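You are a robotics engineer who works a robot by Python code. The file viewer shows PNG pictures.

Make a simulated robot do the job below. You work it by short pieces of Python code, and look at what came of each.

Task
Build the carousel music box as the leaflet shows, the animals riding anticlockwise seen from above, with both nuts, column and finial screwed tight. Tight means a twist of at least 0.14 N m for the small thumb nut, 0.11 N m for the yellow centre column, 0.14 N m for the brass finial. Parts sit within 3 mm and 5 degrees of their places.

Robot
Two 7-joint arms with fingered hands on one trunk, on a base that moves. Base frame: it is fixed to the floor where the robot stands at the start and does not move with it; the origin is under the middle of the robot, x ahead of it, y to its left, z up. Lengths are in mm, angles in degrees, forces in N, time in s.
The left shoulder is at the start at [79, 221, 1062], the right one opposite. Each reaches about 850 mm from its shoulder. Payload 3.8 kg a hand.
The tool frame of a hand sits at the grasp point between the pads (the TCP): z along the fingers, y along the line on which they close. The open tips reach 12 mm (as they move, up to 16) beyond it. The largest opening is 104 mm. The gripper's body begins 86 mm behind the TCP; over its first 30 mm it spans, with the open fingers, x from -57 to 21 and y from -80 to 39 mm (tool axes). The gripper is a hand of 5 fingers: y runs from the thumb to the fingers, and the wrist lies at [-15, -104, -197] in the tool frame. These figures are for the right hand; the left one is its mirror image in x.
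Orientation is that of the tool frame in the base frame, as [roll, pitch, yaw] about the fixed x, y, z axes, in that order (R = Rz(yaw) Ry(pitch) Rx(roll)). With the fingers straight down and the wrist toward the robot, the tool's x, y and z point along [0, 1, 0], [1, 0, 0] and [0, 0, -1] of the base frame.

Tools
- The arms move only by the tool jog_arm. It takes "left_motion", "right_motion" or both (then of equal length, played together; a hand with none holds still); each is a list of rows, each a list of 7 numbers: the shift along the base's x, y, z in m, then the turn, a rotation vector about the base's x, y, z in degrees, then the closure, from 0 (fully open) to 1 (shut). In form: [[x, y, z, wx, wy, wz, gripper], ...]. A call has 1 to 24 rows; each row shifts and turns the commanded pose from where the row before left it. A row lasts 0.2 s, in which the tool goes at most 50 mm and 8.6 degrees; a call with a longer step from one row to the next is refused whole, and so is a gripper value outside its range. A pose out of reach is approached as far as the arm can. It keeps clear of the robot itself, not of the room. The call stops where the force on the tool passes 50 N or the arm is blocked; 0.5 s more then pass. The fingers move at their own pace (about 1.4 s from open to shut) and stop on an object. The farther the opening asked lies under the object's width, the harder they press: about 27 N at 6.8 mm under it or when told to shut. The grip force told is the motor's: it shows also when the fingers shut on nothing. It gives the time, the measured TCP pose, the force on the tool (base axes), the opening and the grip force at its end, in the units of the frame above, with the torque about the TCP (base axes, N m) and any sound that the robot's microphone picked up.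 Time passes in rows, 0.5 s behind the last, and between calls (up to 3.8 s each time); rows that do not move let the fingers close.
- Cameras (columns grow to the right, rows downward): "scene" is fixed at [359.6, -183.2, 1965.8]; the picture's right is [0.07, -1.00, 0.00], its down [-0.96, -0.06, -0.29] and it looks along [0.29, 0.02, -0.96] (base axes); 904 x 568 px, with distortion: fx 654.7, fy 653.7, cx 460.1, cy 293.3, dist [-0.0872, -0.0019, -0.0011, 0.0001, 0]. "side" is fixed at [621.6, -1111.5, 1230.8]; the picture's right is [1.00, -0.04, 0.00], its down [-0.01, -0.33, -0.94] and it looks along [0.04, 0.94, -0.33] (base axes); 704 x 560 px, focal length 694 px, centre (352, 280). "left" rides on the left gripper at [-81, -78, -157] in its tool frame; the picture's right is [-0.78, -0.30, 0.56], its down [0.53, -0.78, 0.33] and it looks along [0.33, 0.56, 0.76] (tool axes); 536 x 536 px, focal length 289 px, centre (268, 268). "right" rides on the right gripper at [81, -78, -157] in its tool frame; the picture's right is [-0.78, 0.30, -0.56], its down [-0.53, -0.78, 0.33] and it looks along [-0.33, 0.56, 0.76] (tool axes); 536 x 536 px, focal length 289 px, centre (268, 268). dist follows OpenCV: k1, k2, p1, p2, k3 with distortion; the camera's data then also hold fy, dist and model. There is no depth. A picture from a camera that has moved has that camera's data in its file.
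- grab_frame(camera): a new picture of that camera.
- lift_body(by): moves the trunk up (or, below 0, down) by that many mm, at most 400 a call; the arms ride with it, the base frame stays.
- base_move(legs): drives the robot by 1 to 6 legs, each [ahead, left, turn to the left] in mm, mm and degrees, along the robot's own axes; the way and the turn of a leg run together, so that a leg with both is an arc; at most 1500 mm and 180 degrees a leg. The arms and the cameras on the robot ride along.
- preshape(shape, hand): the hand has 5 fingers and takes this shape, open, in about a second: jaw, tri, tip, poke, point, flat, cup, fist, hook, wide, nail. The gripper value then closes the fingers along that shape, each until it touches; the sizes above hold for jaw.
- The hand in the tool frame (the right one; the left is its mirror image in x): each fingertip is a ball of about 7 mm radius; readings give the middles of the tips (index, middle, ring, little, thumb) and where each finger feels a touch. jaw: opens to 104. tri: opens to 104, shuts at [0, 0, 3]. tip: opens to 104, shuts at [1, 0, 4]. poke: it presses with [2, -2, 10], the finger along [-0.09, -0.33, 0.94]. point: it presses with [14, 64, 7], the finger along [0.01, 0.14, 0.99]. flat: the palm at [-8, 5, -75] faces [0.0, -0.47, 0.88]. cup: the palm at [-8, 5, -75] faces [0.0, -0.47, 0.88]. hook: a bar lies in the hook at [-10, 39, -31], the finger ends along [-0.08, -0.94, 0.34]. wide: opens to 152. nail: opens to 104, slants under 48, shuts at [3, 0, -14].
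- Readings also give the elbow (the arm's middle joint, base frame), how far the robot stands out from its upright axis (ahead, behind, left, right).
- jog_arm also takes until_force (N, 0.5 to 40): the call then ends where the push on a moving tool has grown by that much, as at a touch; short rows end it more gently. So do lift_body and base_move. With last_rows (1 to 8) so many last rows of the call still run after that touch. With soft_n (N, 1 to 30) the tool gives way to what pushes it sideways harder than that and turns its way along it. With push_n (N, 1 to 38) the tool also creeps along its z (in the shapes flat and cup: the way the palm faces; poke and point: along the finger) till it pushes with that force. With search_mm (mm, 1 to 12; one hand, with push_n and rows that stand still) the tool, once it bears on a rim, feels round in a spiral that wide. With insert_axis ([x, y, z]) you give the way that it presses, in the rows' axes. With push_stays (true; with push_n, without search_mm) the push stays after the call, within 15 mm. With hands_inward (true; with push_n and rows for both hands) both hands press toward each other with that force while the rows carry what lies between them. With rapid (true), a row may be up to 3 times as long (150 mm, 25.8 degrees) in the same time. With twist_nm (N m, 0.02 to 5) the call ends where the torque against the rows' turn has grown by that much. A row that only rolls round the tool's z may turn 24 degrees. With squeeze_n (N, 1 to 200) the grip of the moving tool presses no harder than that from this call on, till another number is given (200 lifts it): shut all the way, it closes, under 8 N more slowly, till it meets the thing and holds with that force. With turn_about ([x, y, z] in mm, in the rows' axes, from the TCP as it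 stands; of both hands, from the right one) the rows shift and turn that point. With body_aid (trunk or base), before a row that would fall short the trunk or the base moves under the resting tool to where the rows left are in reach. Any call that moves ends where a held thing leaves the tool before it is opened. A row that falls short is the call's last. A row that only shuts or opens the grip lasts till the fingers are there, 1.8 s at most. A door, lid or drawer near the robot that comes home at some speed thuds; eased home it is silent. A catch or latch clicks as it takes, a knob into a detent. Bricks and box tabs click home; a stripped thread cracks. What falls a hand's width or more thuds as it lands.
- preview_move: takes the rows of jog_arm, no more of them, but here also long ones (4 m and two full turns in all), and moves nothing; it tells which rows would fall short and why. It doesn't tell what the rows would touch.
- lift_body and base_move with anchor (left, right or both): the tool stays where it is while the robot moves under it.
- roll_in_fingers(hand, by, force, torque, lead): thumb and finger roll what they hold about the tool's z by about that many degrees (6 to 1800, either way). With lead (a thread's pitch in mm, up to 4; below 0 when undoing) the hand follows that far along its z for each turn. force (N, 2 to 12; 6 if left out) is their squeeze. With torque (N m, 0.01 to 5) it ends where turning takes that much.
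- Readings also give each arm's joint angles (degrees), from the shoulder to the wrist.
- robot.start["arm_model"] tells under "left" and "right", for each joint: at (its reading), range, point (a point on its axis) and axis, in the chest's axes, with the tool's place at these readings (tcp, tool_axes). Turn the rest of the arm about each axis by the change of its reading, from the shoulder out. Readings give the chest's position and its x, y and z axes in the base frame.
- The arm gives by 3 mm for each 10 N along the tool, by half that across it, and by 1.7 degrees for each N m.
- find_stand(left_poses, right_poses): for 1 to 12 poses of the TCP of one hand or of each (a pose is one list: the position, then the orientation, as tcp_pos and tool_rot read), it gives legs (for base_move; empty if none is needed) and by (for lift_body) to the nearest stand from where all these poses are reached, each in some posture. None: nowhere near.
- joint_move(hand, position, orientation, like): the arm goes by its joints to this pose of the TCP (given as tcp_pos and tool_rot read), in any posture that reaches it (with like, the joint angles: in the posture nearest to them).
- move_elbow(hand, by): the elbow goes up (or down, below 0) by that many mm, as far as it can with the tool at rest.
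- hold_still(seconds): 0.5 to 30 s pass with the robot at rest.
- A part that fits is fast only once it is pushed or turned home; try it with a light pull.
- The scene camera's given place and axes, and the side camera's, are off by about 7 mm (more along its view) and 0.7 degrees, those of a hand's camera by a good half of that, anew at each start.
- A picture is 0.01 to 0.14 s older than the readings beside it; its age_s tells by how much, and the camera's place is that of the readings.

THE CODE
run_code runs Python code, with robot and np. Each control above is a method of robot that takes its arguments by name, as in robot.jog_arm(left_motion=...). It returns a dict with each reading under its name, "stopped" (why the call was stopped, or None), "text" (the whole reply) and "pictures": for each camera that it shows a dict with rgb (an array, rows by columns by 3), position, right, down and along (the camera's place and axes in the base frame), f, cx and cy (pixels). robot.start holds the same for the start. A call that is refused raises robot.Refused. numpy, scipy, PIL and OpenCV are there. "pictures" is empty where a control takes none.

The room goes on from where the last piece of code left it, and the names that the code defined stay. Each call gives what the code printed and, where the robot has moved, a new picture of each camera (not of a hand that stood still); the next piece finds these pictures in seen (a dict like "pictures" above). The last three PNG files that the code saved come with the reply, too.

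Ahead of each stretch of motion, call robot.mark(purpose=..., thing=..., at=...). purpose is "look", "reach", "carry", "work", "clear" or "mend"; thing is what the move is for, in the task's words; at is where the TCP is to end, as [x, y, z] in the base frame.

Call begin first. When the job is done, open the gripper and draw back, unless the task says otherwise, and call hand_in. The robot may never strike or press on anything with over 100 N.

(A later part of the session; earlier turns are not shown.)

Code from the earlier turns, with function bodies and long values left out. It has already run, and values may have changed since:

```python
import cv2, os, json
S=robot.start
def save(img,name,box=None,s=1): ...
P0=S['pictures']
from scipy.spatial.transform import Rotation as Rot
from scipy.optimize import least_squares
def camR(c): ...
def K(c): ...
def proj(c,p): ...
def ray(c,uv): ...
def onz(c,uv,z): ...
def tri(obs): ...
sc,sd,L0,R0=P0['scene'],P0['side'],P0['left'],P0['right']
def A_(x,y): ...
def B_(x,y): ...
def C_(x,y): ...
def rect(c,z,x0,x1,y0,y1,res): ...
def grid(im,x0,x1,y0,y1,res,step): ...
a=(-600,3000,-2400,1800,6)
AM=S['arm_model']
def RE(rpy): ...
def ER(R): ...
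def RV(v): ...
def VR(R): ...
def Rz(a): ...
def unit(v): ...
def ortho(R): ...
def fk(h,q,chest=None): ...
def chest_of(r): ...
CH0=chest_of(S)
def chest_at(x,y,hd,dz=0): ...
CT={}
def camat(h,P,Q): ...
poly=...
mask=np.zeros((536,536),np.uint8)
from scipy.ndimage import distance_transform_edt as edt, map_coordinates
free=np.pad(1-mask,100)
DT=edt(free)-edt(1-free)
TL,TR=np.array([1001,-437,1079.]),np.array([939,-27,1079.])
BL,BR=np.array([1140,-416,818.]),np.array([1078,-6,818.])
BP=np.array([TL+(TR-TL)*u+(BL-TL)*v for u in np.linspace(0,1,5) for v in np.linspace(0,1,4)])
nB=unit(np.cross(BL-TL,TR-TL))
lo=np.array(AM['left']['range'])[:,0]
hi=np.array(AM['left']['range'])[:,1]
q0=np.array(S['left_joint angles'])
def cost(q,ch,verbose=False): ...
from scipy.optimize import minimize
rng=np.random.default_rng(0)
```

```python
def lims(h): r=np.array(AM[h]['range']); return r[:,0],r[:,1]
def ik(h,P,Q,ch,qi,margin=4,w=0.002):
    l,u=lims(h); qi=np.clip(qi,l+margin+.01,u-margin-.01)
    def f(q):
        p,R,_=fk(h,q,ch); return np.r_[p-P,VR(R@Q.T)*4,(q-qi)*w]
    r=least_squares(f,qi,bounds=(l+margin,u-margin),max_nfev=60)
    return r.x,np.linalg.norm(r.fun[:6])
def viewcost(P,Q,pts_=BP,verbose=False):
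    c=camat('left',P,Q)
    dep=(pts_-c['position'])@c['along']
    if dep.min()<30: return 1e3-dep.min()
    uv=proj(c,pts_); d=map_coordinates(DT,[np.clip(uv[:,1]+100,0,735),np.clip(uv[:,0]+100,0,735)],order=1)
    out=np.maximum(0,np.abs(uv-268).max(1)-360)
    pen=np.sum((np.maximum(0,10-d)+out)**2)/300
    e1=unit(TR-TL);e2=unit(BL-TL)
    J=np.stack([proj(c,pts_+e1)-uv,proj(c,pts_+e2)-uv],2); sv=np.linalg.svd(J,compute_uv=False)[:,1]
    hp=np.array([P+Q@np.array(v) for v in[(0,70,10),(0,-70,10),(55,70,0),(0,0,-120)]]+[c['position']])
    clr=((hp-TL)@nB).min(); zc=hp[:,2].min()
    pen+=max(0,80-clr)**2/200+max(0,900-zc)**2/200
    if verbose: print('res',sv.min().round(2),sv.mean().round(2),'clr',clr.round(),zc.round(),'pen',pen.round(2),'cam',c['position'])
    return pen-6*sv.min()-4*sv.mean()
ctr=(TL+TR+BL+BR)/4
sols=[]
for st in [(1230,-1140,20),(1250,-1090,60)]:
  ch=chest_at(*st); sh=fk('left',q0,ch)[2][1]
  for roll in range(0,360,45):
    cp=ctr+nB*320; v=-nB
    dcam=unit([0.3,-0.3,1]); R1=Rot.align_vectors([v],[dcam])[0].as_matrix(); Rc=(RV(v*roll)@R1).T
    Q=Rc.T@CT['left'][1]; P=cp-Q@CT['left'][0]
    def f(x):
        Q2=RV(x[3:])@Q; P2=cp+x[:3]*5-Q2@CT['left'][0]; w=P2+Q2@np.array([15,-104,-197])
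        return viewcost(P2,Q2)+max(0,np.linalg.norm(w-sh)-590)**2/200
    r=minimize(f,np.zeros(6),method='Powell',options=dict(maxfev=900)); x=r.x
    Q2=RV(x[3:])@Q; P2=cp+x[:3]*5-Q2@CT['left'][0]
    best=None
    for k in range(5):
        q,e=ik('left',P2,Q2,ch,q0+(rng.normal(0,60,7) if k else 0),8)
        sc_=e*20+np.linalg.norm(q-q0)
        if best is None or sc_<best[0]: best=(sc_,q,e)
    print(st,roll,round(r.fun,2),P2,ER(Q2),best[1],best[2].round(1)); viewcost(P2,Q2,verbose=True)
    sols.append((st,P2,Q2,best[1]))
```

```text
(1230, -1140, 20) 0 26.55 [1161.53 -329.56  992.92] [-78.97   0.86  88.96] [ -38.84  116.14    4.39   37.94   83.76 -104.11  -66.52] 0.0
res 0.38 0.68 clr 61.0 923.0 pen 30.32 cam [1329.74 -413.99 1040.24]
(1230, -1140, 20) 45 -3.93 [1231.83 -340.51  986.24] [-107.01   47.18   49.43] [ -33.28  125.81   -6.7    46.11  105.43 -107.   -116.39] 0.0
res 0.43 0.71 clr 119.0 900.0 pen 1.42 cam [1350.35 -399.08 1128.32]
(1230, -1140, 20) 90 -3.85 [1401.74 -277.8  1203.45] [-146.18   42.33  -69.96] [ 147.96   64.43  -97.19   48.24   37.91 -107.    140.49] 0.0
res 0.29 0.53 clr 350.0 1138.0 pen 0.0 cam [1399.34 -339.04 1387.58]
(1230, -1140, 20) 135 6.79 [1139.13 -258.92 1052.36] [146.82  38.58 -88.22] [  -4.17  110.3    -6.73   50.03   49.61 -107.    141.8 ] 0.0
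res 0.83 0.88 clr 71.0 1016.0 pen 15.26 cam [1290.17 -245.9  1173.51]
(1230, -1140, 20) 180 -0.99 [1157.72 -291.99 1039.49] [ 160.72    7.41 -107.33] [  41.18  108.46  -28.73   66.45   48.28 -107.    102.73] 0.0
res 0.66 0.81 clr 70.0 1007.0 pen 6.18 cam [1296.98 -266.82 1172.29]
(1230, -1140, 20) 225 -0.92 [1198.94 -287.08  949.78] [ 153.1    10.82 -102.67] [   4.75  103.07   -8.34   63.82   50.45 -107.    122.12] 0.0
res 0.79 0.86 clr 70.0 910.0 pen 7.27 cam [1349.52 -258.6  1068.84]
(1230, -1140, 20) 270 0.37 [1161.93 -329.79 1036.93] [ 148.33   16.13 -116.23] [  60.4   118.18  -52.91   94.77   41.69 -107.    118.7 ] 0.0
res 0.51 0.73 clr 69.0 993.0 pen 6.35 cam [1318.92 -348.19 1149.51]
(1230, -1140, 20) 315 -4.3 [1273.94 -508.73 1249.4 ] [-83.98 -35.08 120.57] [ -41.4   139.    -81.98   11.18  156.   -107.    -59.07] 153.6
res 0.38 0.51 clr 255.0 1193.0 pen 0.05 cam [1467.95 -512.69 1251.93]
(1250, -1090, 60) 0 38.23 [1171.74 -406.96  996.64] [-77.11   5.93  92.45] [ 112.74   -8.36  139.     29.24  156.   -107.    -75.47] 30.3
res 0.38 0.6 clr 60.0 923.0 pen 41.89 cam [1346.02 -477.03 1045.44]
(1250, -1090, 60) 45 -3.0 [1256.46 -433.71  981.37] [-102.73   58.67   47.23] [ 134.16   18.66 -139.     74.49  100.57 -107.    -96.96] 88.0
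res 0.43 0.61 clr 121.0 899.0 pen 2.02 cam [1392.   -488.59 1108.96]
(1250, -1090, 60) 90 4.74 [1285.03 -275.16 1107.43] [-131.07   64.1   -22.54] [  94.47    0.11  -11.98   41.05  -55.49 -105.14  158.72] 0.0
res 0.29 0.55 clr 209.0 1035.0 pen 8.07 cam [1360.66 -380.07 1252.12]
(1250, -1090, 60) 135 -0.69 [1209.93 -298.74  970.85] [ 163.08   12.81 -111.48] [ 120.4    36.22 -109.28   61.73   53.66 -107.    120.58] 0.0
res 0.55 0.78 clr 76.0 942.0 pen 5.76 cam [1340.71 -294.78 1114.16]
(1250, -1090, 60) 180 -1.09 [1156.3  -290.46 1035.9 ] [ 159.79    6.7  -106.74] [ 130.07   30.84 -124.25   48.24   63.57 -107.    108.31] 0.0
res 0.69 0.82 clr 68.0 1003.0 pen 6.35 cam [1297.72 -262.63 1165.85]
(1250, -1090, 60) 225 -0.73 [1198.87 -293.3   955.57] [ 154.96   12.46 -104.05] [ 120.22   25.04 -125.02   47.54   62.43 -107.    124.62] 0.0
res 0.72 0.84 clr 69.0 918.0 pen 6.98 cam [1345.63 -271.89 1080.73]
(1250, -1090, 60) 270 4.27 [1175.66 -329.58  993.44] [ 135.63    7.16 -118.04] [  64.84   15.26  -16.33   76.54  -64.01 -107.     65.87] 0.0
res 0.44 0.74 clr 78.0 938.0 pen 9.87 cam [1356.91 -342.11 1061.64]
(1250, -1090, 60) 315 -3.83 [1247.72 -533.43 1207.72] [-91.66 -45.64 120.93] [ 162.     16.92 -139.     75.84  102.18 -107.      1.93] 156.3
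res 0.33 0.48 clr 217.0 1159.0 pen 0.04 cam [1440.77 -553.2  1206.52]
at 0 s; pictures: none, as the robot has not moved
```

```python
def leg(a,b):
    th=b[2]-a[2]; d=Rz(-a[2]-th/2)[:2,:2]@np.array([b[0]-a[0],b[1]-a[1]])
    if abs(th)>1e-3: d=d*(np.radians(th)/2)/np.sin(np.radians(th)/2)
    return [float(d[0]),float(d[1]),float(th)]
ST=dict(S); SHOTS={'start':P0}
def upd(r,name=None):
    for k,v in r.items():
        if k not in('pictures','text'): ST[k]=v
    if name and r.get('pictures'): SHOTS[name]=r['pictures']
    return r
robot.mark(purpose='look',thing='leaflet',at=[1165,-300,1045])
w=[(0,0,0),(60,-850,0),(450,-1180,35)]
r=upd(robot.base_move(legs=[leg(w[i],w[i+1]) for i in range(2)])); print(r['text'])
```

```text
time: 8.3
left_tcp_pos: [859.8, -919.4, 1078.8]
left_tool_rot: [179.9, 0.0, 125.7]
left_ft_force: [-1.0, -0.1, 0.4]
left_moment: [-0.02, -0.04, 0.04]
left_width: 103.8
left_grasp_force: 0.0
left_shape: jaw
left_fingertips: [[-5.5, 58.5, 2.6], [10.7, 59.0, 4.1], [27.8, 59.5, 0.7], [43.8, 57.1, -19.2], [-0.2, -58.5, 2.3]]
left_joint angles: [111.0, 13.2, -60.3, 102.2, 63.3, -115.2, 75.1]
left_elbow: [596.1, -741.1, 1111.1]
right_tcp_pos: [1032.2, -1304.0, 1139.7]
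right_tool_rot: [-180.0, 0.0, 125.7]
right_ft_force: [-0.5, -0.3, 0.3]
right_moment: [-0.03, 0.03, -0.04]
right_width: 103.5
right_grasp_force: 0.0
right_shape: jaw
right_fingertips: [[5.9, 57.7, 3.2], [-11.1, 58.7, 4.3], [-27.9, 59.0, 0.2], [-42.9, 57.0, -18.9], [0.5, -58.6, 2.1]]
right_joint angles: [43.3, 85.2, 26.6, 105.8, 90.5, -109.4, 14.5]
right_elbow: [838.6, -1521.8, 1064.8]
trunk travel left (down, up): [-150.0, 306.0]
robot x, y, heading: [454.7, -1167.4, 35.4]
stands out: [552.0, 324.0, 360.0, 573.0]
chest position: [483.1, -1143.0, 1071.4]
chest axes: [[0.7887, 0.5648, -0.2427], [-0.5823, 0.813, -0.0001], [0.1972, 0.1414, 0.9701]]
at 8 s; pictures: scene, right, left, side
```

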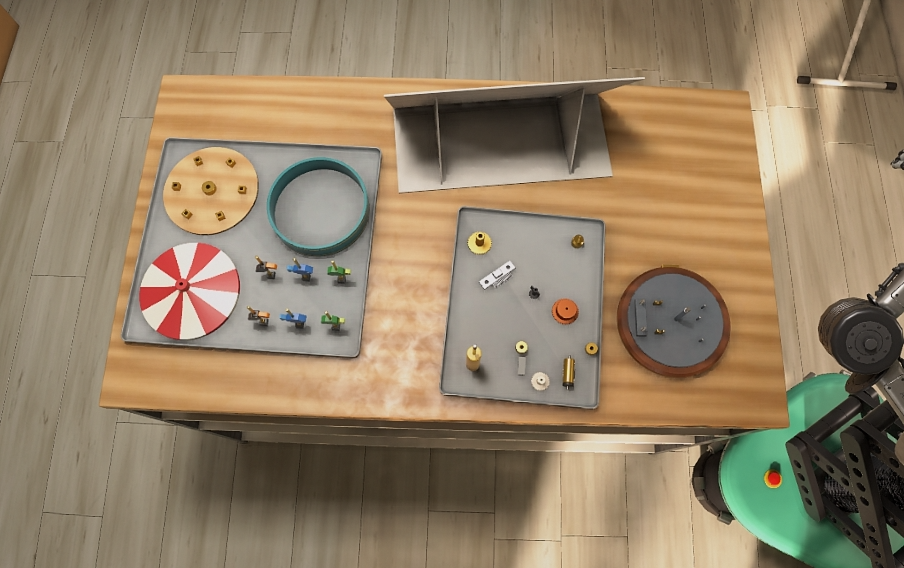

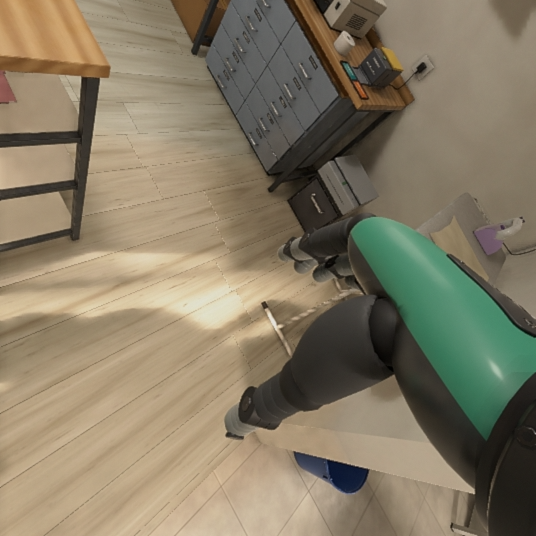

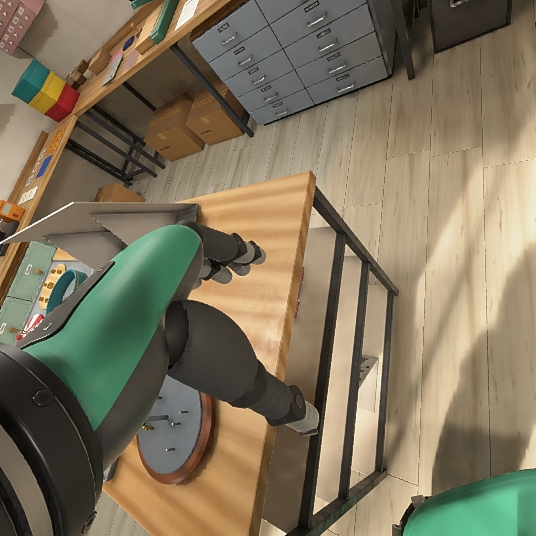

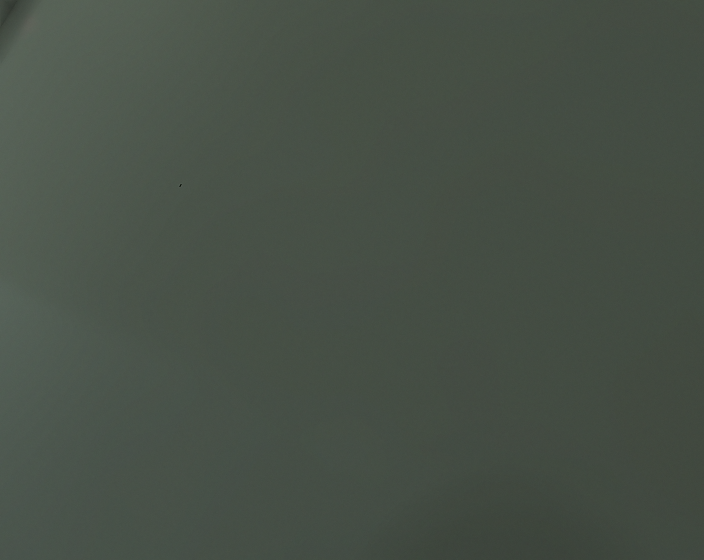

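```python
SHOTS['w1']=dict(seen)
print(tri([(R0,(897/2,192/2)),(seen['right'],(470,193))]))
print(tri([(R0,(950/2,255/2)),(seen['right'],(488,238))]))
print([onz(seen['right'],uv,0) for uv in [(256,430),(262,443),(264,304),(76,238)]])
print([onz(seen['left'],uv,0) for uv in [(396,293),(384,472)]])
print([onz(seen['scene'],uv,150) for uv in [(695,480),(720,520),(705,452)]])
ch=chest_at(1200,-1130,60)
Pv=np.array([1165,-310,1045.]);Qv=RE([160,7,-108])
print(ik('left',Pv,Qv,ch,q0,6)); viewcost(Pv,Qv,verbose=True)
print(proj(camat('left',Pv,Qv),[TL,TR,BR,BL]))
```

```text
(array([ 2645.63, -1338.38,   885.38]), [array([ 0.8, -0.8]), array([-1.2,  0.8])])
(array([ 2440.58, -1540.86,   920.23]), [array([-0.6,  0.6]), array([ 0.9, -0.6])])
[array([ 1505.63, -1855.58,     0.  ]), array([ 1503.69, -1919.5 ,     0.  ]), array([ 1874.88, -1368.25,     0.  ]), array([1177.37, -754.58,    0.  ])]
[array([1166.11, -752.23,    0.  ]), array([ 516.99, -771.72,    0.  ])]
[array([ 412.7 , -819.12,  150.  ]), array([ 310.06, -886.22,  150.  ]), array([ 489.34, -848.68,  150.  ])]
(array([ 117.74,   10.22, -108.38,   10.94,   49.62, -101.22,   93.81]), np.float64(4.116236682567276))
res 0.64 0.78 clr 77.0 1012.0 pen 8.65 cam [1306.35 -285.86 1175.76]
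[[108.08 287.73]
 [370.61  52.49]
 [513.39 230.91]
 [293.82 468.15]]
at 8 s; pictures: none, as the robot has not moved
```

```python
r=upd(robot.base_move(legs=[leg(ST['robot x, y, heading'],(1210,-1110,60))])); 
def brief(r,h=None,extra=()):
    print('t',r['time'],'stopped',r['stopped'])
    for hh in ([h] if h else ['left','right']):
        print(hh,r[hh+'_tcp_pos'],r[hh+'_tool_rot'],'F',r[hh+'_ft_force'],'M',r[hh+'_moment'],'w',r[hh+'_width'],'g',r[hh+'_grasp_force'],'q',r[hh+'_joint angles'])
    known=set(S.keys())
    for k,v in r.items():
        if k not in known or k in extra: print('  ',k,':',v)
brief(r,extra=['robot x, y, heading','stands out'])
from scipy.spatial.transform import Slerp
def pose(h): return np.array(ST[h+'_tcp_pos'],float),RE(ST[h+'_tool_rot'])
def rows_to(P0_,Q0_,P1,Q1,g,vmax=40,wmax=7.5,n=None):
    d=np.array(P1,float)-P0_; w=VR(Q1@Q0_.T)
    if n is None: n=max(1,int(np.ceil(np.linalg.norm(d)/vmax)),int(np.ceil(np.linalg.norm(w)/wmax)))
    return [[*(d/n/1000),*(w/n),g] for i in range(n)]
def simrows(h,rows,q=None,P=None,Q=None,ch=None,pr=True):
    if P is None: P,Q=pose(h)
    if q is None: q=np.array(ST[h+'_joint angles'])
    ch=ch or chest_of(ST); worst=0
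    for i,rw in enumerate(rows):
        P=P+np.array(rw[:3])*1000; Q=RV(rw[3:6])@Q
        q,e=ik(h,P,Q,ch,q,1,0.02); worst=max(worst,e)
        if pr: print(i,P,q,round(e,1),fk(h,q,ch)[2][3])
    return q,worst
Pv=np.array([1172,-305,1045.]);Qv=RE([160,7,-108])
rw=rows_to(*pose('left'),Pv,Qv,0)
print(len(rw)); simrows('left',rw)
print(robot.preview_move(left_motion=rw)['text'])
```

```text
t 13.1 stopped None
left [1463.9, -710.5, 1077.0] [-179.9, -0.1, 150.6] F [-0.2, 0.7, 1.3] M [0.01, 0.05, -0.02] w 103.8 g 0.1 q [111.0, 13.2, -60.3, 102.1, 63.3, -115.2, 75.0]
right [1781.5, -987.2, 1139.3] [-179.8, 0.0, 150.6] F [-1.0, 0.5, 0.5] M [0.04, 0.01, -0.02] w 103.5 g 0.0 q [43.3, 85.2, 26.6, 105.8, 90.5, -109.4, 14.5]
   robot x, y, heading : [1190.6, -1110.3, 60.8]
   stands out : [553.0, 392.0, 357.0, 574.0]
14
0 [1443.05 -681.54 1074.71] [ 115.07   18.77  -65.73  103.35   65.7  -114.     79.8 ] 0.0 [1120.3  -654.23 1128.36]
1 [1422.2  -652.57 1072.43] [ 118.03   23.01  -70.13  103.92   66.37 -114.     83.63] 0.0 [1098.57 -651.88 1139.23]
2 [1401.35 -623.61 1070.14] [ 120.94   26.6   -74.79  103.83   66.63 -114.     87.15] 0.0 [1079.56 -651.64 1148.95]
3 [1380.5  -594.64 1067.86] [ 123.76   29.52  -79.65  103.04   66.54 -114.     90.41] 0.0 [1063.61 -652.84 1157.48]
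4 [1359.65 -565.68 1065.57] [ 126.39   31.75  -84.62  101.52   66.17 -114.     93.44] 0.0 [1050.95 -654.83 1164.79]
5 [1338.8  -536.71 1063.29] [ 128.71   33.28  -89.56   99.21   65.57 -114.     96.27] 0.0 [1041.75 -657.06 1170.79]
6 [1317.95 -507.75 1061.  ] [ 130.58   34.15  -94.3    96.05   64.81 -114.     98.88] 0.0 [1036.08 -659.02 1175.35]
7 [1297.1  -478.79 1058.71] [ 131.87   34.36  -98.64   91.93   63.89 -114.    101.24] 0.0 [1034.02 -660.32 1178.24]
8 [1276.25 -449.82 1056.43] [ 132.41   33.95 -102.41   86.75   62.81 -114.    103.26] 0.0 [1035.62 -660.64 1179.12]
9 [1255.4  -420.86 1054.14] [ 132.05   32.92 -105.35   80.3    61.44 -114.    104.82] 0.0 [1041.09 -659.81 1177.43]
10 [1234.55 -391.89 1051.86] [ 130.66   31.21 -107.23   72.28   59.57 -113.95  105.71] 0.0 [1050.9  -657.86 1172.55]
11 [1213.7  -362.93 1049.57] [ 128.74   28.39 -108.94   62.03   57.9  -113.24  105.92] 0.0 [1066.65 -656.19 1166.08]
12 [1192.85 -333.96 1047.29] [ 125.93   23.67 -110.54   47.93   56.38 -111.41  104.76] 0.0 [1092.46 -655.97 1156.11]
13 [1172. -305. 1045.] [ 119.78   11.29 -112.39   18.14   54.59 -105.21   97.56] 0.1 [1156.56 -667.46 1130.11]
every row is in reach
left fingertips at the last pose, as now bent (base frame): [[1118.0, -284.0, 1064.0], [1112.0, -300.0, 1062.0], [1107.0, -317.0, 1063.0], [1110.0, -336.0, 1078.0], [1223.0, -320.0, 1025.0]]
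at 13 s; pictures: scene, right, left, side
```

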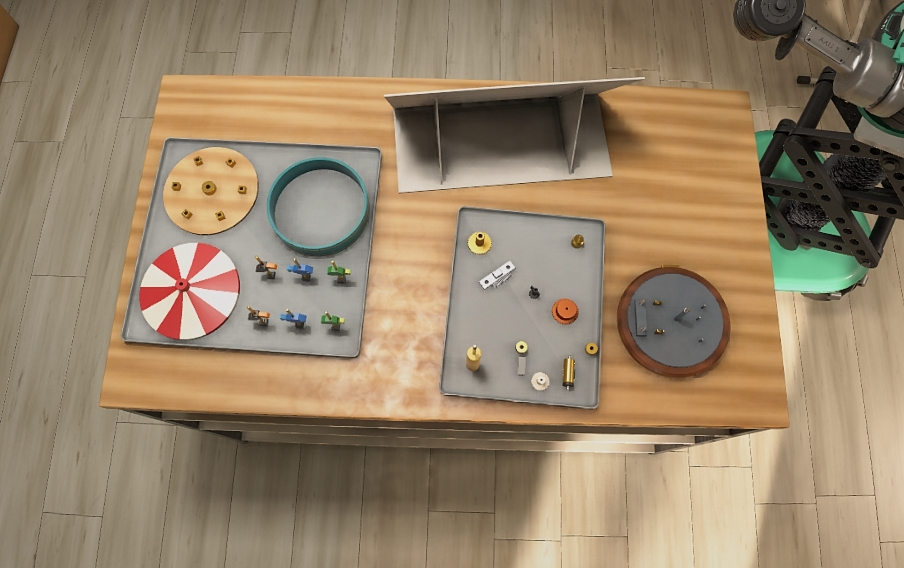

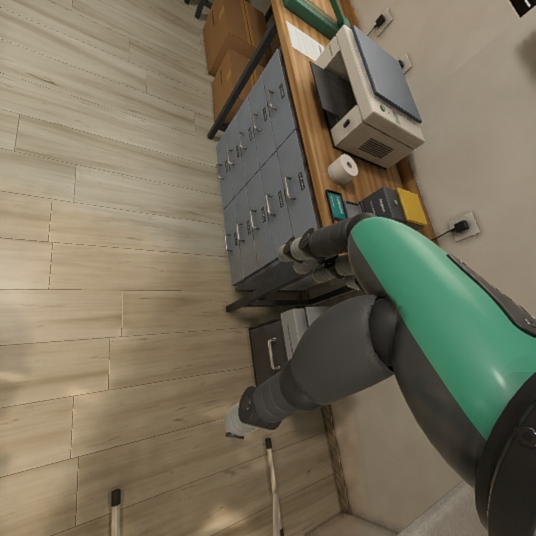

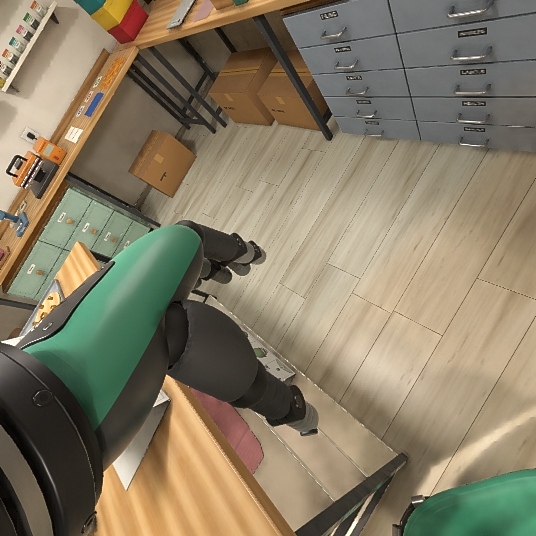

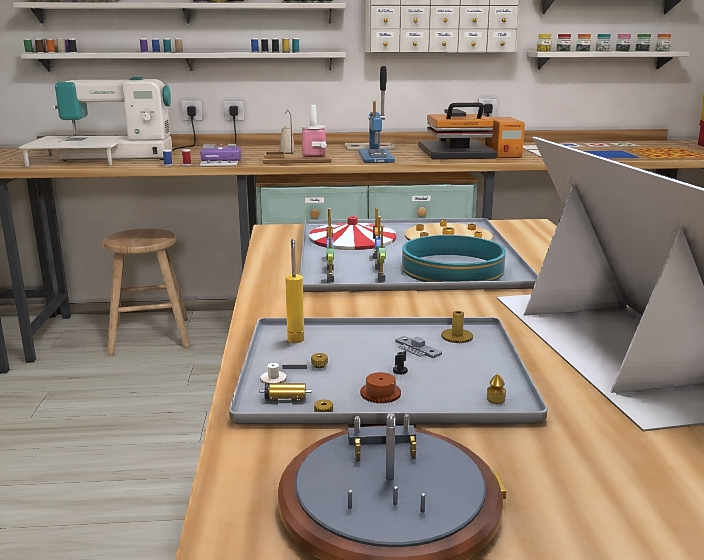

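```python
SHOTS['w2']=dict(seen)
Pv=np.array([1174,-310,1045.])
r=upd(robot.jog_arm(left_motion=rows_to(*pose('left'),Pv,Qv,0)),'leaf1'); brief(r,'left')
def rectq(c,O,e1,e2,u0,u1,v0,v1,s):
    U,V=np.meshgrid(np.arange(u0,u1,1/s),np.arange(v0,v1,1/s))
    P=O+U.ravel()[:,None]*e1+V.ravel()[:,None]*e2
    uv=proj(c,P)
    return cv2.remap(c['rgb'],uv[:,0].reshape(U.shape).astype(np.float32),uv[:,1].reshape(U.shape).astype(np.float32),cv2.INTER_LANCZOS4)
e1=unit(TR-TL);e2=unit(BL-TL)
c=r['pictures']['left']
save(rectq(c,TL,e1,e2,-20,440,-20,320,3.2),'a.png')
```

```text
t 16.5 stopped None
left [1171.3, -311.8, 1046.0] [160.1, 7.0, -107.8] F [1.0, -1.0, -0.2] M [0.01, 0.01, 0.0] w 103.8 g 0.0 q [123.5, 14.4, -119.8, 26.6, 62.6, -106.8, 101.7]
   left joints allow a turn about the tool's z of : [160.0, 0.0]
Traceback (most recent call last):
  File "code10", line 11, in <module>
    c=r['pictures']['left']
      ~~~~~~~~~~~~~^^^^^^^^
KeyError: 'left'
at 17 s; pictures: scene, left, side
```

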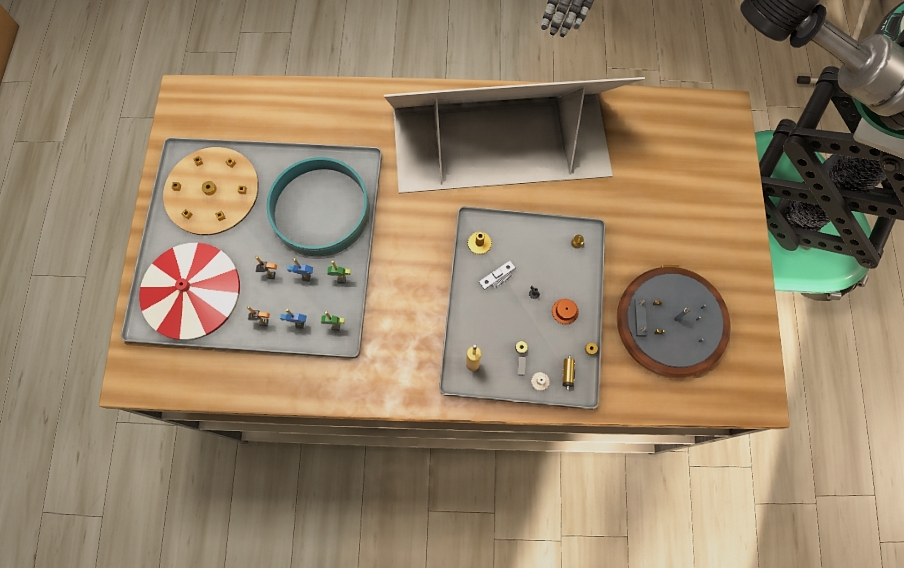

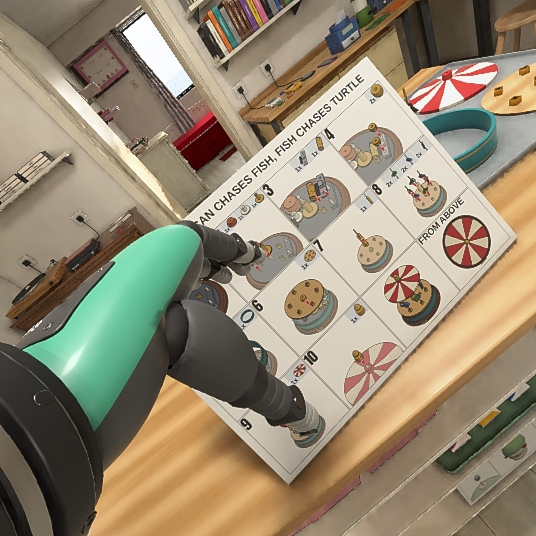

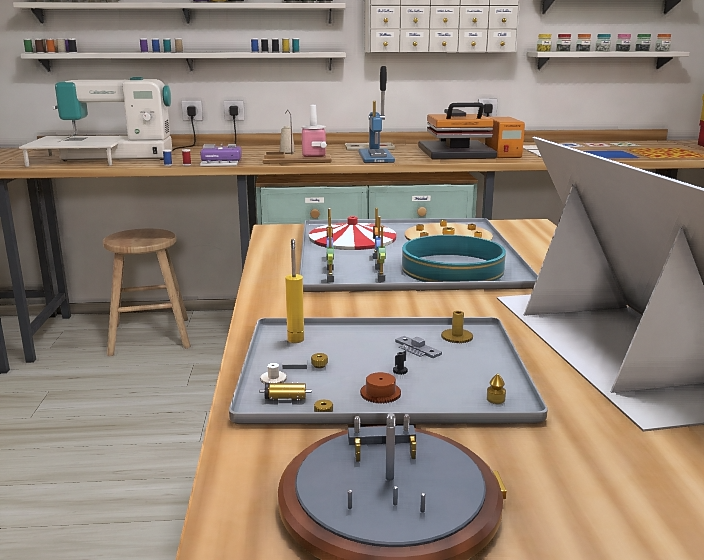

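```python
print(r['pictures'].keys(), seen.keys())
SHOTS['leaf1']=dict(seen)
c=seen['left']
save(rectq(c,TL,e1,e2,-20,440,-20,320,3.2),'a.png')
print(r['text'])
```

```text
dict_keys([]) dict_keys(['scene', 'right', 'left', 'side'])
time: 16.5
left_tcp_pos: [1171.3, -311.8, 1046.0]
left_tool_rot: [160.1, 7.0, -107.8]
left_ft_force: [1.0, -1.0, -0.2]
left_moment: [0.01, 0.01, 0.0]
left_width: 103.8
left_grasp_force: 0.0
left_shape: jaw
left_fingertips: [[-5.5, 58.5, 2.6], [10.7, 59.0, 4.1], [27.8, 59.5, 0.7], [43.8, 57.1, -19.2], [-0.2, -58.5, 2.3]]
left_joint angles: [123.5, 14.4, -119.8, 26.6, 62.6, -106.8, 101.7]
left_elbow: [1134.6, -662.8, 1144.1]
right_tcp_pos: [1780.8, -987.1, 1139.6]
right_tool_rot: [-179.9, 0.1, 150.6]
right_ft_force: [-1.0, 0.4, -1.2]
right_moment: [-0.03, -0.05, -0.06]
right_width: 103.5
right_grasp_force: 0.0
right_shape: jaw
right_fingertips: [[5.9, 57.7, 3.2], [-11.1, 58.7, 4.3], [-27.9, 59.0, 0.2], [-42.9, 57.0, -18.9], [0.5, -58.6, 2.1]]
right_joint angles: [43.6, 85.6, 26.4, 105.7, 90.8, -109.3, 14.5]
right_elbow: [1694.6, -1267.7, 1064.5]
left joints allow a turn about the tool's z of: [160.0, 0.0]
trunk travel left (down, up): [-150.0, 306.0]
robot x, y, heading: [1190.2, -1110.3, 60.8]
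stands out: [722.0, 392.0, 479.0, 573.0]
chest position: [1215.4, -1072.0, 1070.4]
chest axes: [[0.4762, 0.8446, -0.2446], [-0.8711, 0.4912, 0.0], [0.1202, 0.2131, 0.9696]]
at 17 s; pictures: a.png
```

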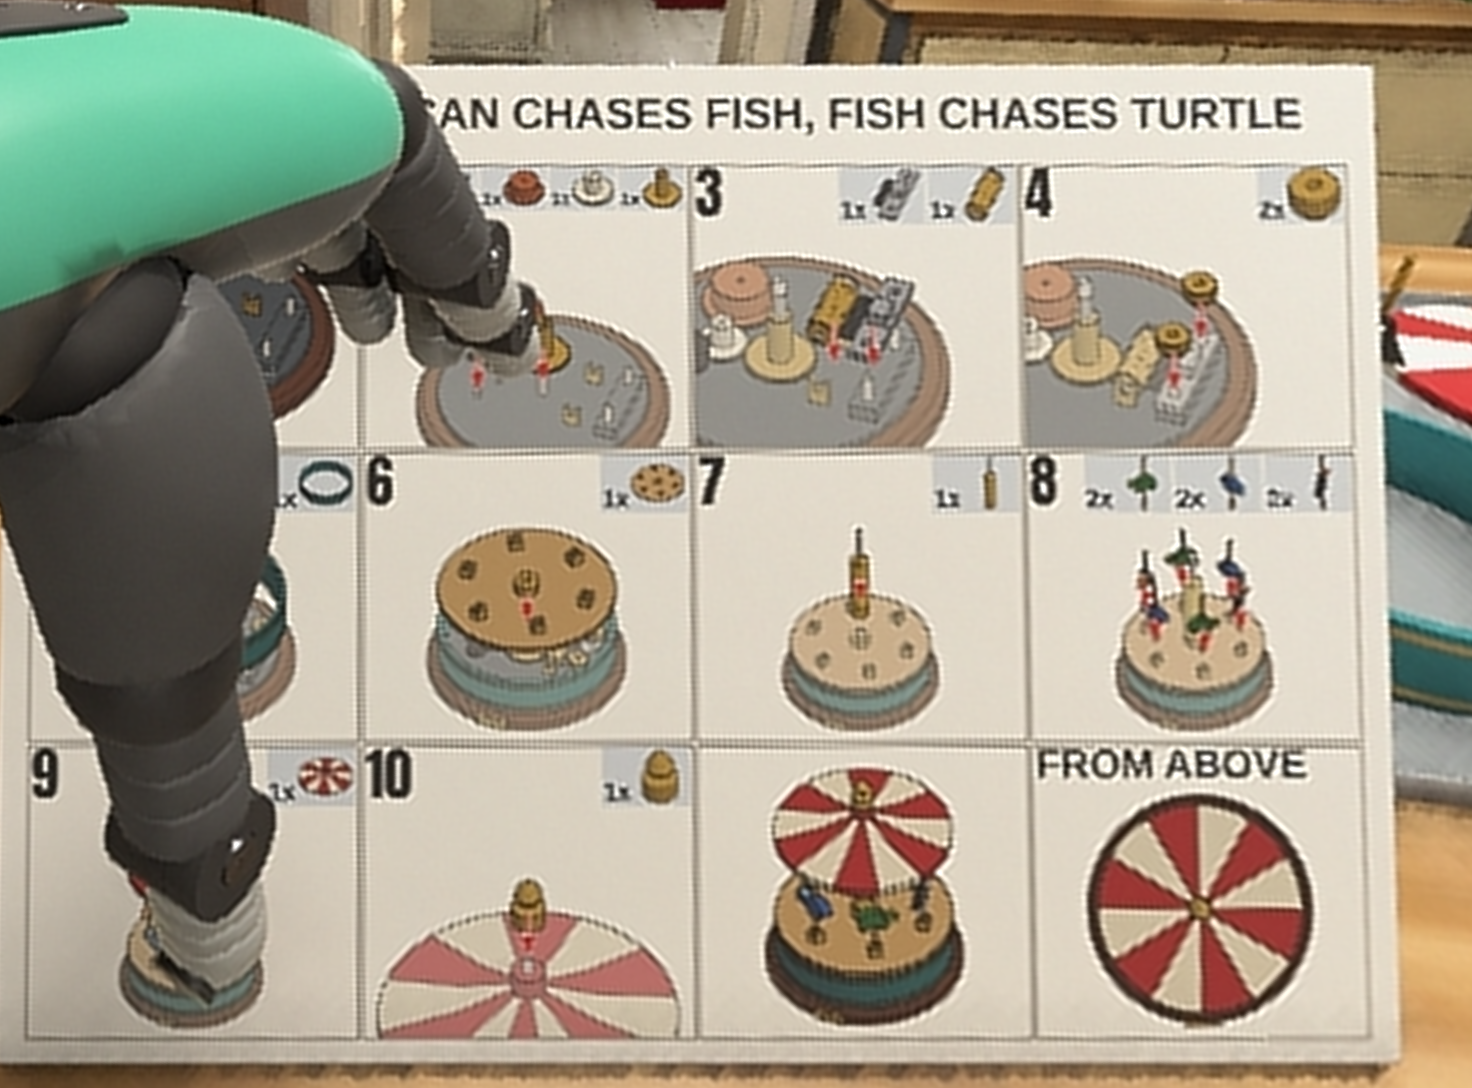

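```python
def bpts(u0,u1,v0,v1): return np.array([TL+e1*u+e2*v for u in np.linspace(u0,u1,7) for v in np.linspace(v0,v1,5)])
def viewcost2(P,Q,pts_,clrmin=50,verbose=False):
    c=camat('left',P,Q)
    dep=(pts_-c['position'])@c['along']
    if dep.min()<30: return 1e3-dep.min()
    uv=proj(c,pts_); d=map_coordinates(DT,[np.clip(uv[:,1]+100,0,735),np.clip(uv[:,0]+100,0,735)],order=1)
    out=np.maximum(0,np.abs(uv-268).max(1)-360)
    pen=np.sum((np.maximum(0,8-d)+out)**2)/200
    J=np.stack([proj(c,pts_+e1)-uv,proj(c,pts_+e2)-uv],2); sv=np.linalg.svd(J,compute_uv=False)[:,1]
    hp=np.array([P+Q@np.array(v) for v in[(0,70,10),(0,-70,10),(55,70,0),(0,0,-120)]]+[c['position']])
    clr=((hp-TL)@nB).min(); zc=hp[:,2].min()
    pen+=max(0,clrmin-clr)**2/30+max(0,900-zc)**2/200
    if verbose: print('res',sv.min().round(2),sv.mean().round(2),'clr',clr.round(),zc.round(),'pen',pen.round(2),'cam',c['position'])
    return pen-4*sv.min()-6*sv.mean()
ch=chest_of(ST); qn=np.array(ST['left_joint angles'])
l_,u_=lims('left')
pp=bpts(0,310,5,125)
res=[]
for k in range(8):
    qi=np.clip(qn+(rng.normal(0,22,7) if k else 0),l_+6,u_-6)
    f=lambda q: viewcost2(*fk('left',q,ch)[:2],pp)+np.sum(((q-qn)/90)**2)*.6
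    r_=minimize(f,qi,method='SLSQP',bounds=list(zip(l_+5,u_-5)),options=dict(maxiter=150,eps=1e-2,ftol=1e-7)); res.append((r_.fun,r_.x))
res.sort(key=lambda a:a[0])
for f_,q in res[:4]:
    P,Q,pts=fk('left',q,ch); print(round(f_,2),q,P,ER(Q),pts[3],np.linalg.norm(VR(Q@Qv.T)).round()); viewcost2(P,Q,pp,verbose=True)
```

```text
-10.54 [ 126.13   15.54 -140.93   18.93   58.55 -104.87   37.86] [1041.23 -334.01 1130.96] [ 144.4   -46.26 -115.2 ] [1123.72 -661.48 1146.76] 56.0
res 0.85 1.25 clr 50.0 1097.0 pen 0.01 cam [1231.19 -294.37 1129.08]
-10.5 [ 121.13   12.03 -136.23    7.78   53.72 -102.18   33.21] [1040.83 -332.3  1130.45] [ 144.15  -46.32 -114.99] [1145.19 -662.86 1125.16] 57.0
res 0.85 1.25 clr 49.0 1097.0 pen 0.02 cam [1230.77 -292.59 1127.96]
-10.44 [ 109.9     7.61  -97.45    9.69   48.35 -106.93  145.85] [1174.46 -305.33  963.8 ] [178.25  34.06 -68.09] [1176.76 -670.57 1086.46] 46.0
res 0.94 1.16 clr 49.0 935.0 pen 0.02 cam [1258.06 -292.17 1138.44]
-10.43 [ 113.24   10.73 -104.77    8.66   61.18  -97.43  145.64] [1165.4  -269.6   980.03] [-169.2    35.    -64.18] [1161.   -664.54 1099.61] 51.0
res 0.85 1.21 clr 50.0 938.0 pen 0.01 cam [1220.57 -276.22 1165.97]
at 17 s; pictures: none, as the robot has not moved
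```

```python
ims=[]
for f_,q in [res[0],res[2],res[3]]:
    P,Q,_=fk('left',q,ch); c2=camat('left',P,Q); c2['rgb']=np.repeat((255*(1-mask))[:,:,None],3,2).astype(np.uint8)
    m=rectq(c2,TL,e1,e2,-20,440,-20,320,1); b=rectq(SHOTS['leaf1']['left'],TL,e1,e2,-20,440,-20,320,1)
    ims.append((b*(0.35+0.65*m/255)).astype(np.uint8))
save(np.hstack(ims),'a.png')
```

```text
at 17 s; pictures: a.png
```

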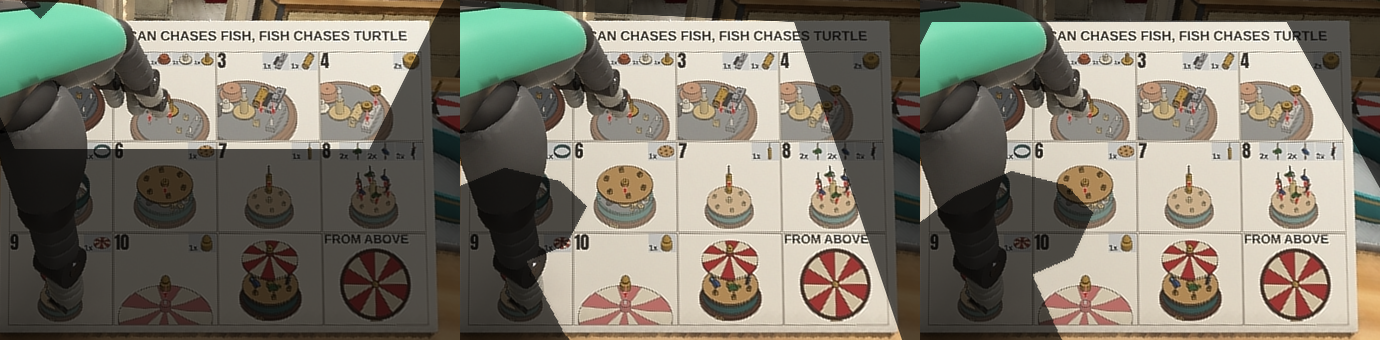

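```python
pp2=np.vstack([bpts(0,305,8,120),bpts(5,105,125,205)[::2]])
f=lambda q: viewcost2(*fk('left',q,ch)[:2],pp2)+np.sum(((q-qn)/90)**2)*.4
r_=minimize(f,res[2][1],method='SLSQP',bounds=list(zip(l_+5,u_-5)),options=dict(maxiter=200,eps=1e-2,ftol=1e-7))
P,Q,_=fk('left',r_.x,ch); print(r_.x,P,ER(Q)); viewcost2(P,Q,pp2,verbose=True)
rw=rows_to(*pose('left'),P,Q,0)
Pp,Qp=pose('left'); 
for w_ in rw:
    Pp=Pp+np.array(w_[:3])*1000; Qp=RV(w_[3:6])@Qp
    hp=np.array([Pp+Qp@np.array(v) for v in[(0,70,10),(0,-70,10),(55,70,0),(-24,74,10)]]); print(((hp-TL)@nB).min().round(),hp[:,2].min().round())
pv=robot.preview_move(left_motion=rw); print(pv['text'])
if 'every row is in reach' in pv['text'] and P[2]>890:
    robot.mark(purpose='look',thing='leaflet',at=[float(v) for v in P])
    r=upd(robot.jog_arm(left_motion=rw)); brief(r,'left')
    g=robot.grab_frame(camera='left'); print(g.keys(), g['pictures'].keys())
    SHOTS['leaf2']=g['pictures']; c=g['pictures']['left']
    save(rectq(c,TL,e1,e2,-10,330,-10,230,4.4),'a.png')
```

```text
[ 102.88   -3.56 -102.56    7.     44.65 -110.    151.04] [1242.34 -347.47  919.26] [165.67  38.84 -78.41]
res 0.82 0.95 clr 79.0 898.0 pen 0.25 cam [1358.32 -343.97 1074.81]
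81.0 992.0
80.0 972.0
79.0 952.0
79.0 934.0
79.0 916.0
79.0 898.0
every row is in reach
left fingertips at the last pose, as now bent (base frame): [[1188.0, -360.0, 933.0], [1189.0, -373.0, 922.0], [1193.0, -388.0, 914.0], [1205.0, -409.0, 918.0], [1297.0, -325.0, 907.0]]
t 18.3 stopped None
left [1241.6, -346.0, 918.5] [165.7, 39.0, -78.4] F [-0.5, -0.5, 0.3] M [-0.02, -0.01, 0.02] w 103.8 g 0.1 q [103.9, -2.4, -116.6, 9.7, 59.2, -109.7, 152.9]
   left joints allow a turn about the tool's z of : [0.0, 0.0]
dict_keys(['stopped', 'text', 'taken', 'pictures']) dict_keys(['left'])
at 18 s; pictures: scene, left, side, a.png
```

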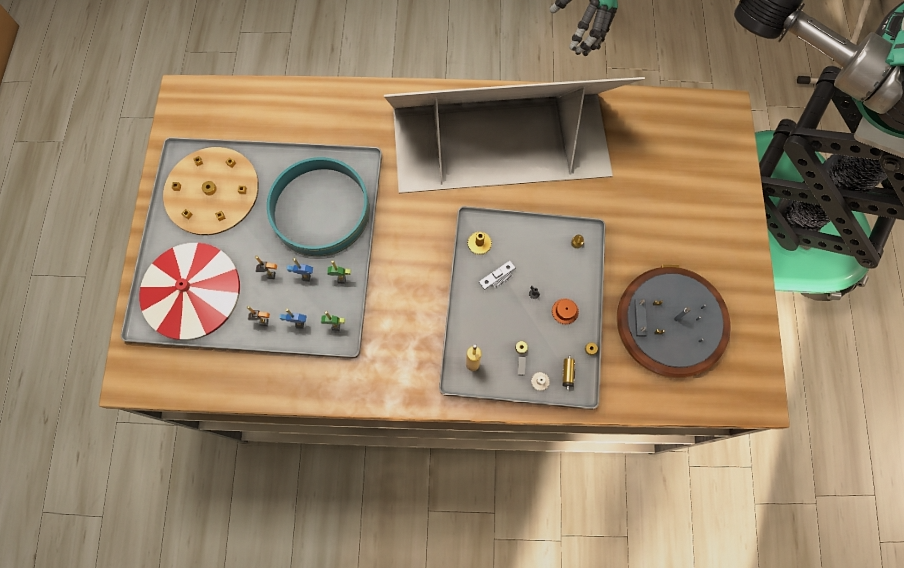

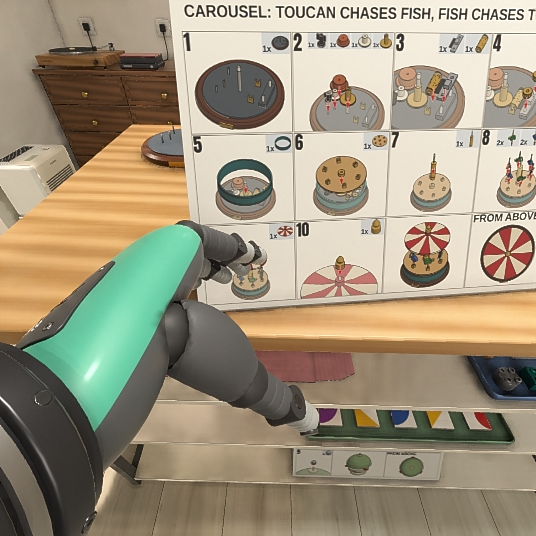

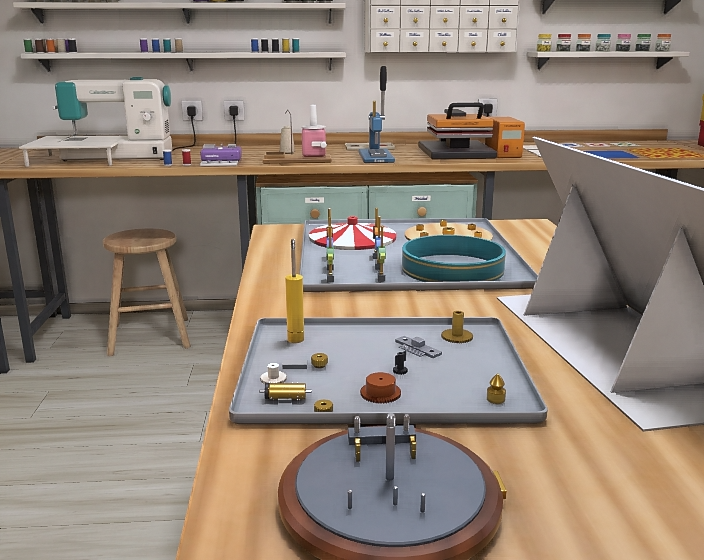

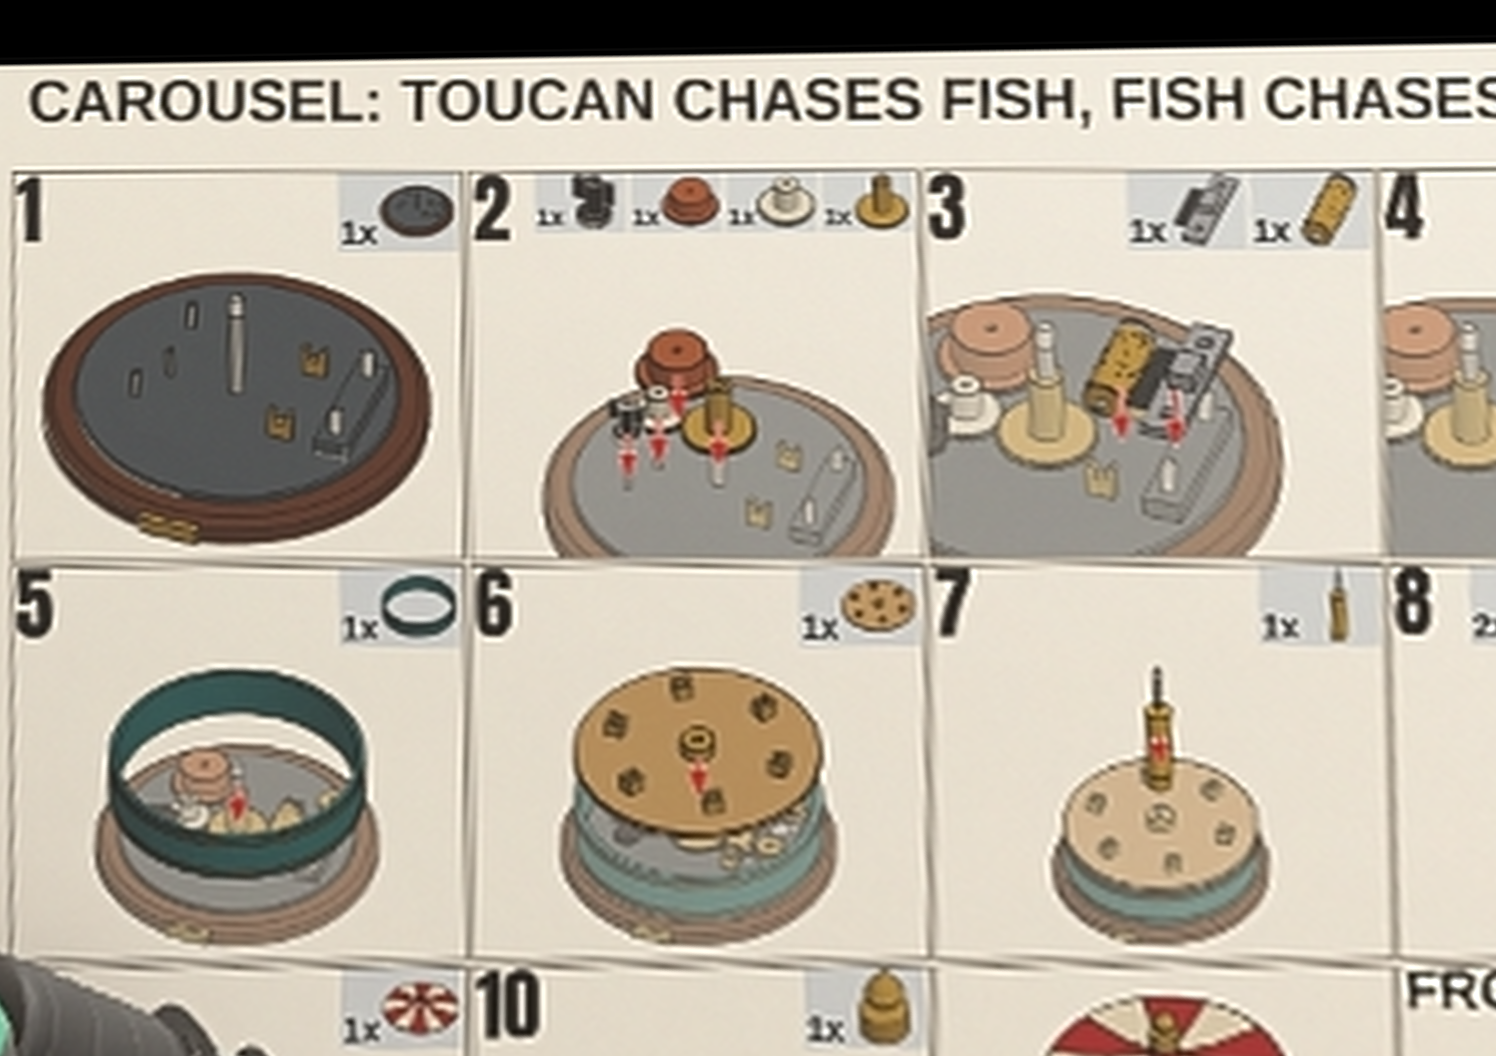

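```python
c1,c2=SHOTS['leaf1']['left'],SHOTS['leaf2']['left']
save(np.vstack([rectq(c,TL,e1,e2,195,400,25,122,7) for c in (c1,c2)]),'a.png')
save(np.hstack([rectq(c1,TL,e1,e2,300,405,120,212,7),rectq(c1,TL,e1,e2,195,300,212,304,7)]),'b.png')
save(np.hstack([rectq(c2,TL,e1,e2,-10,200,25,122,7)]),'c.png')
```

```text
at 18 s; pictures: a.png, b.png, c.png
```

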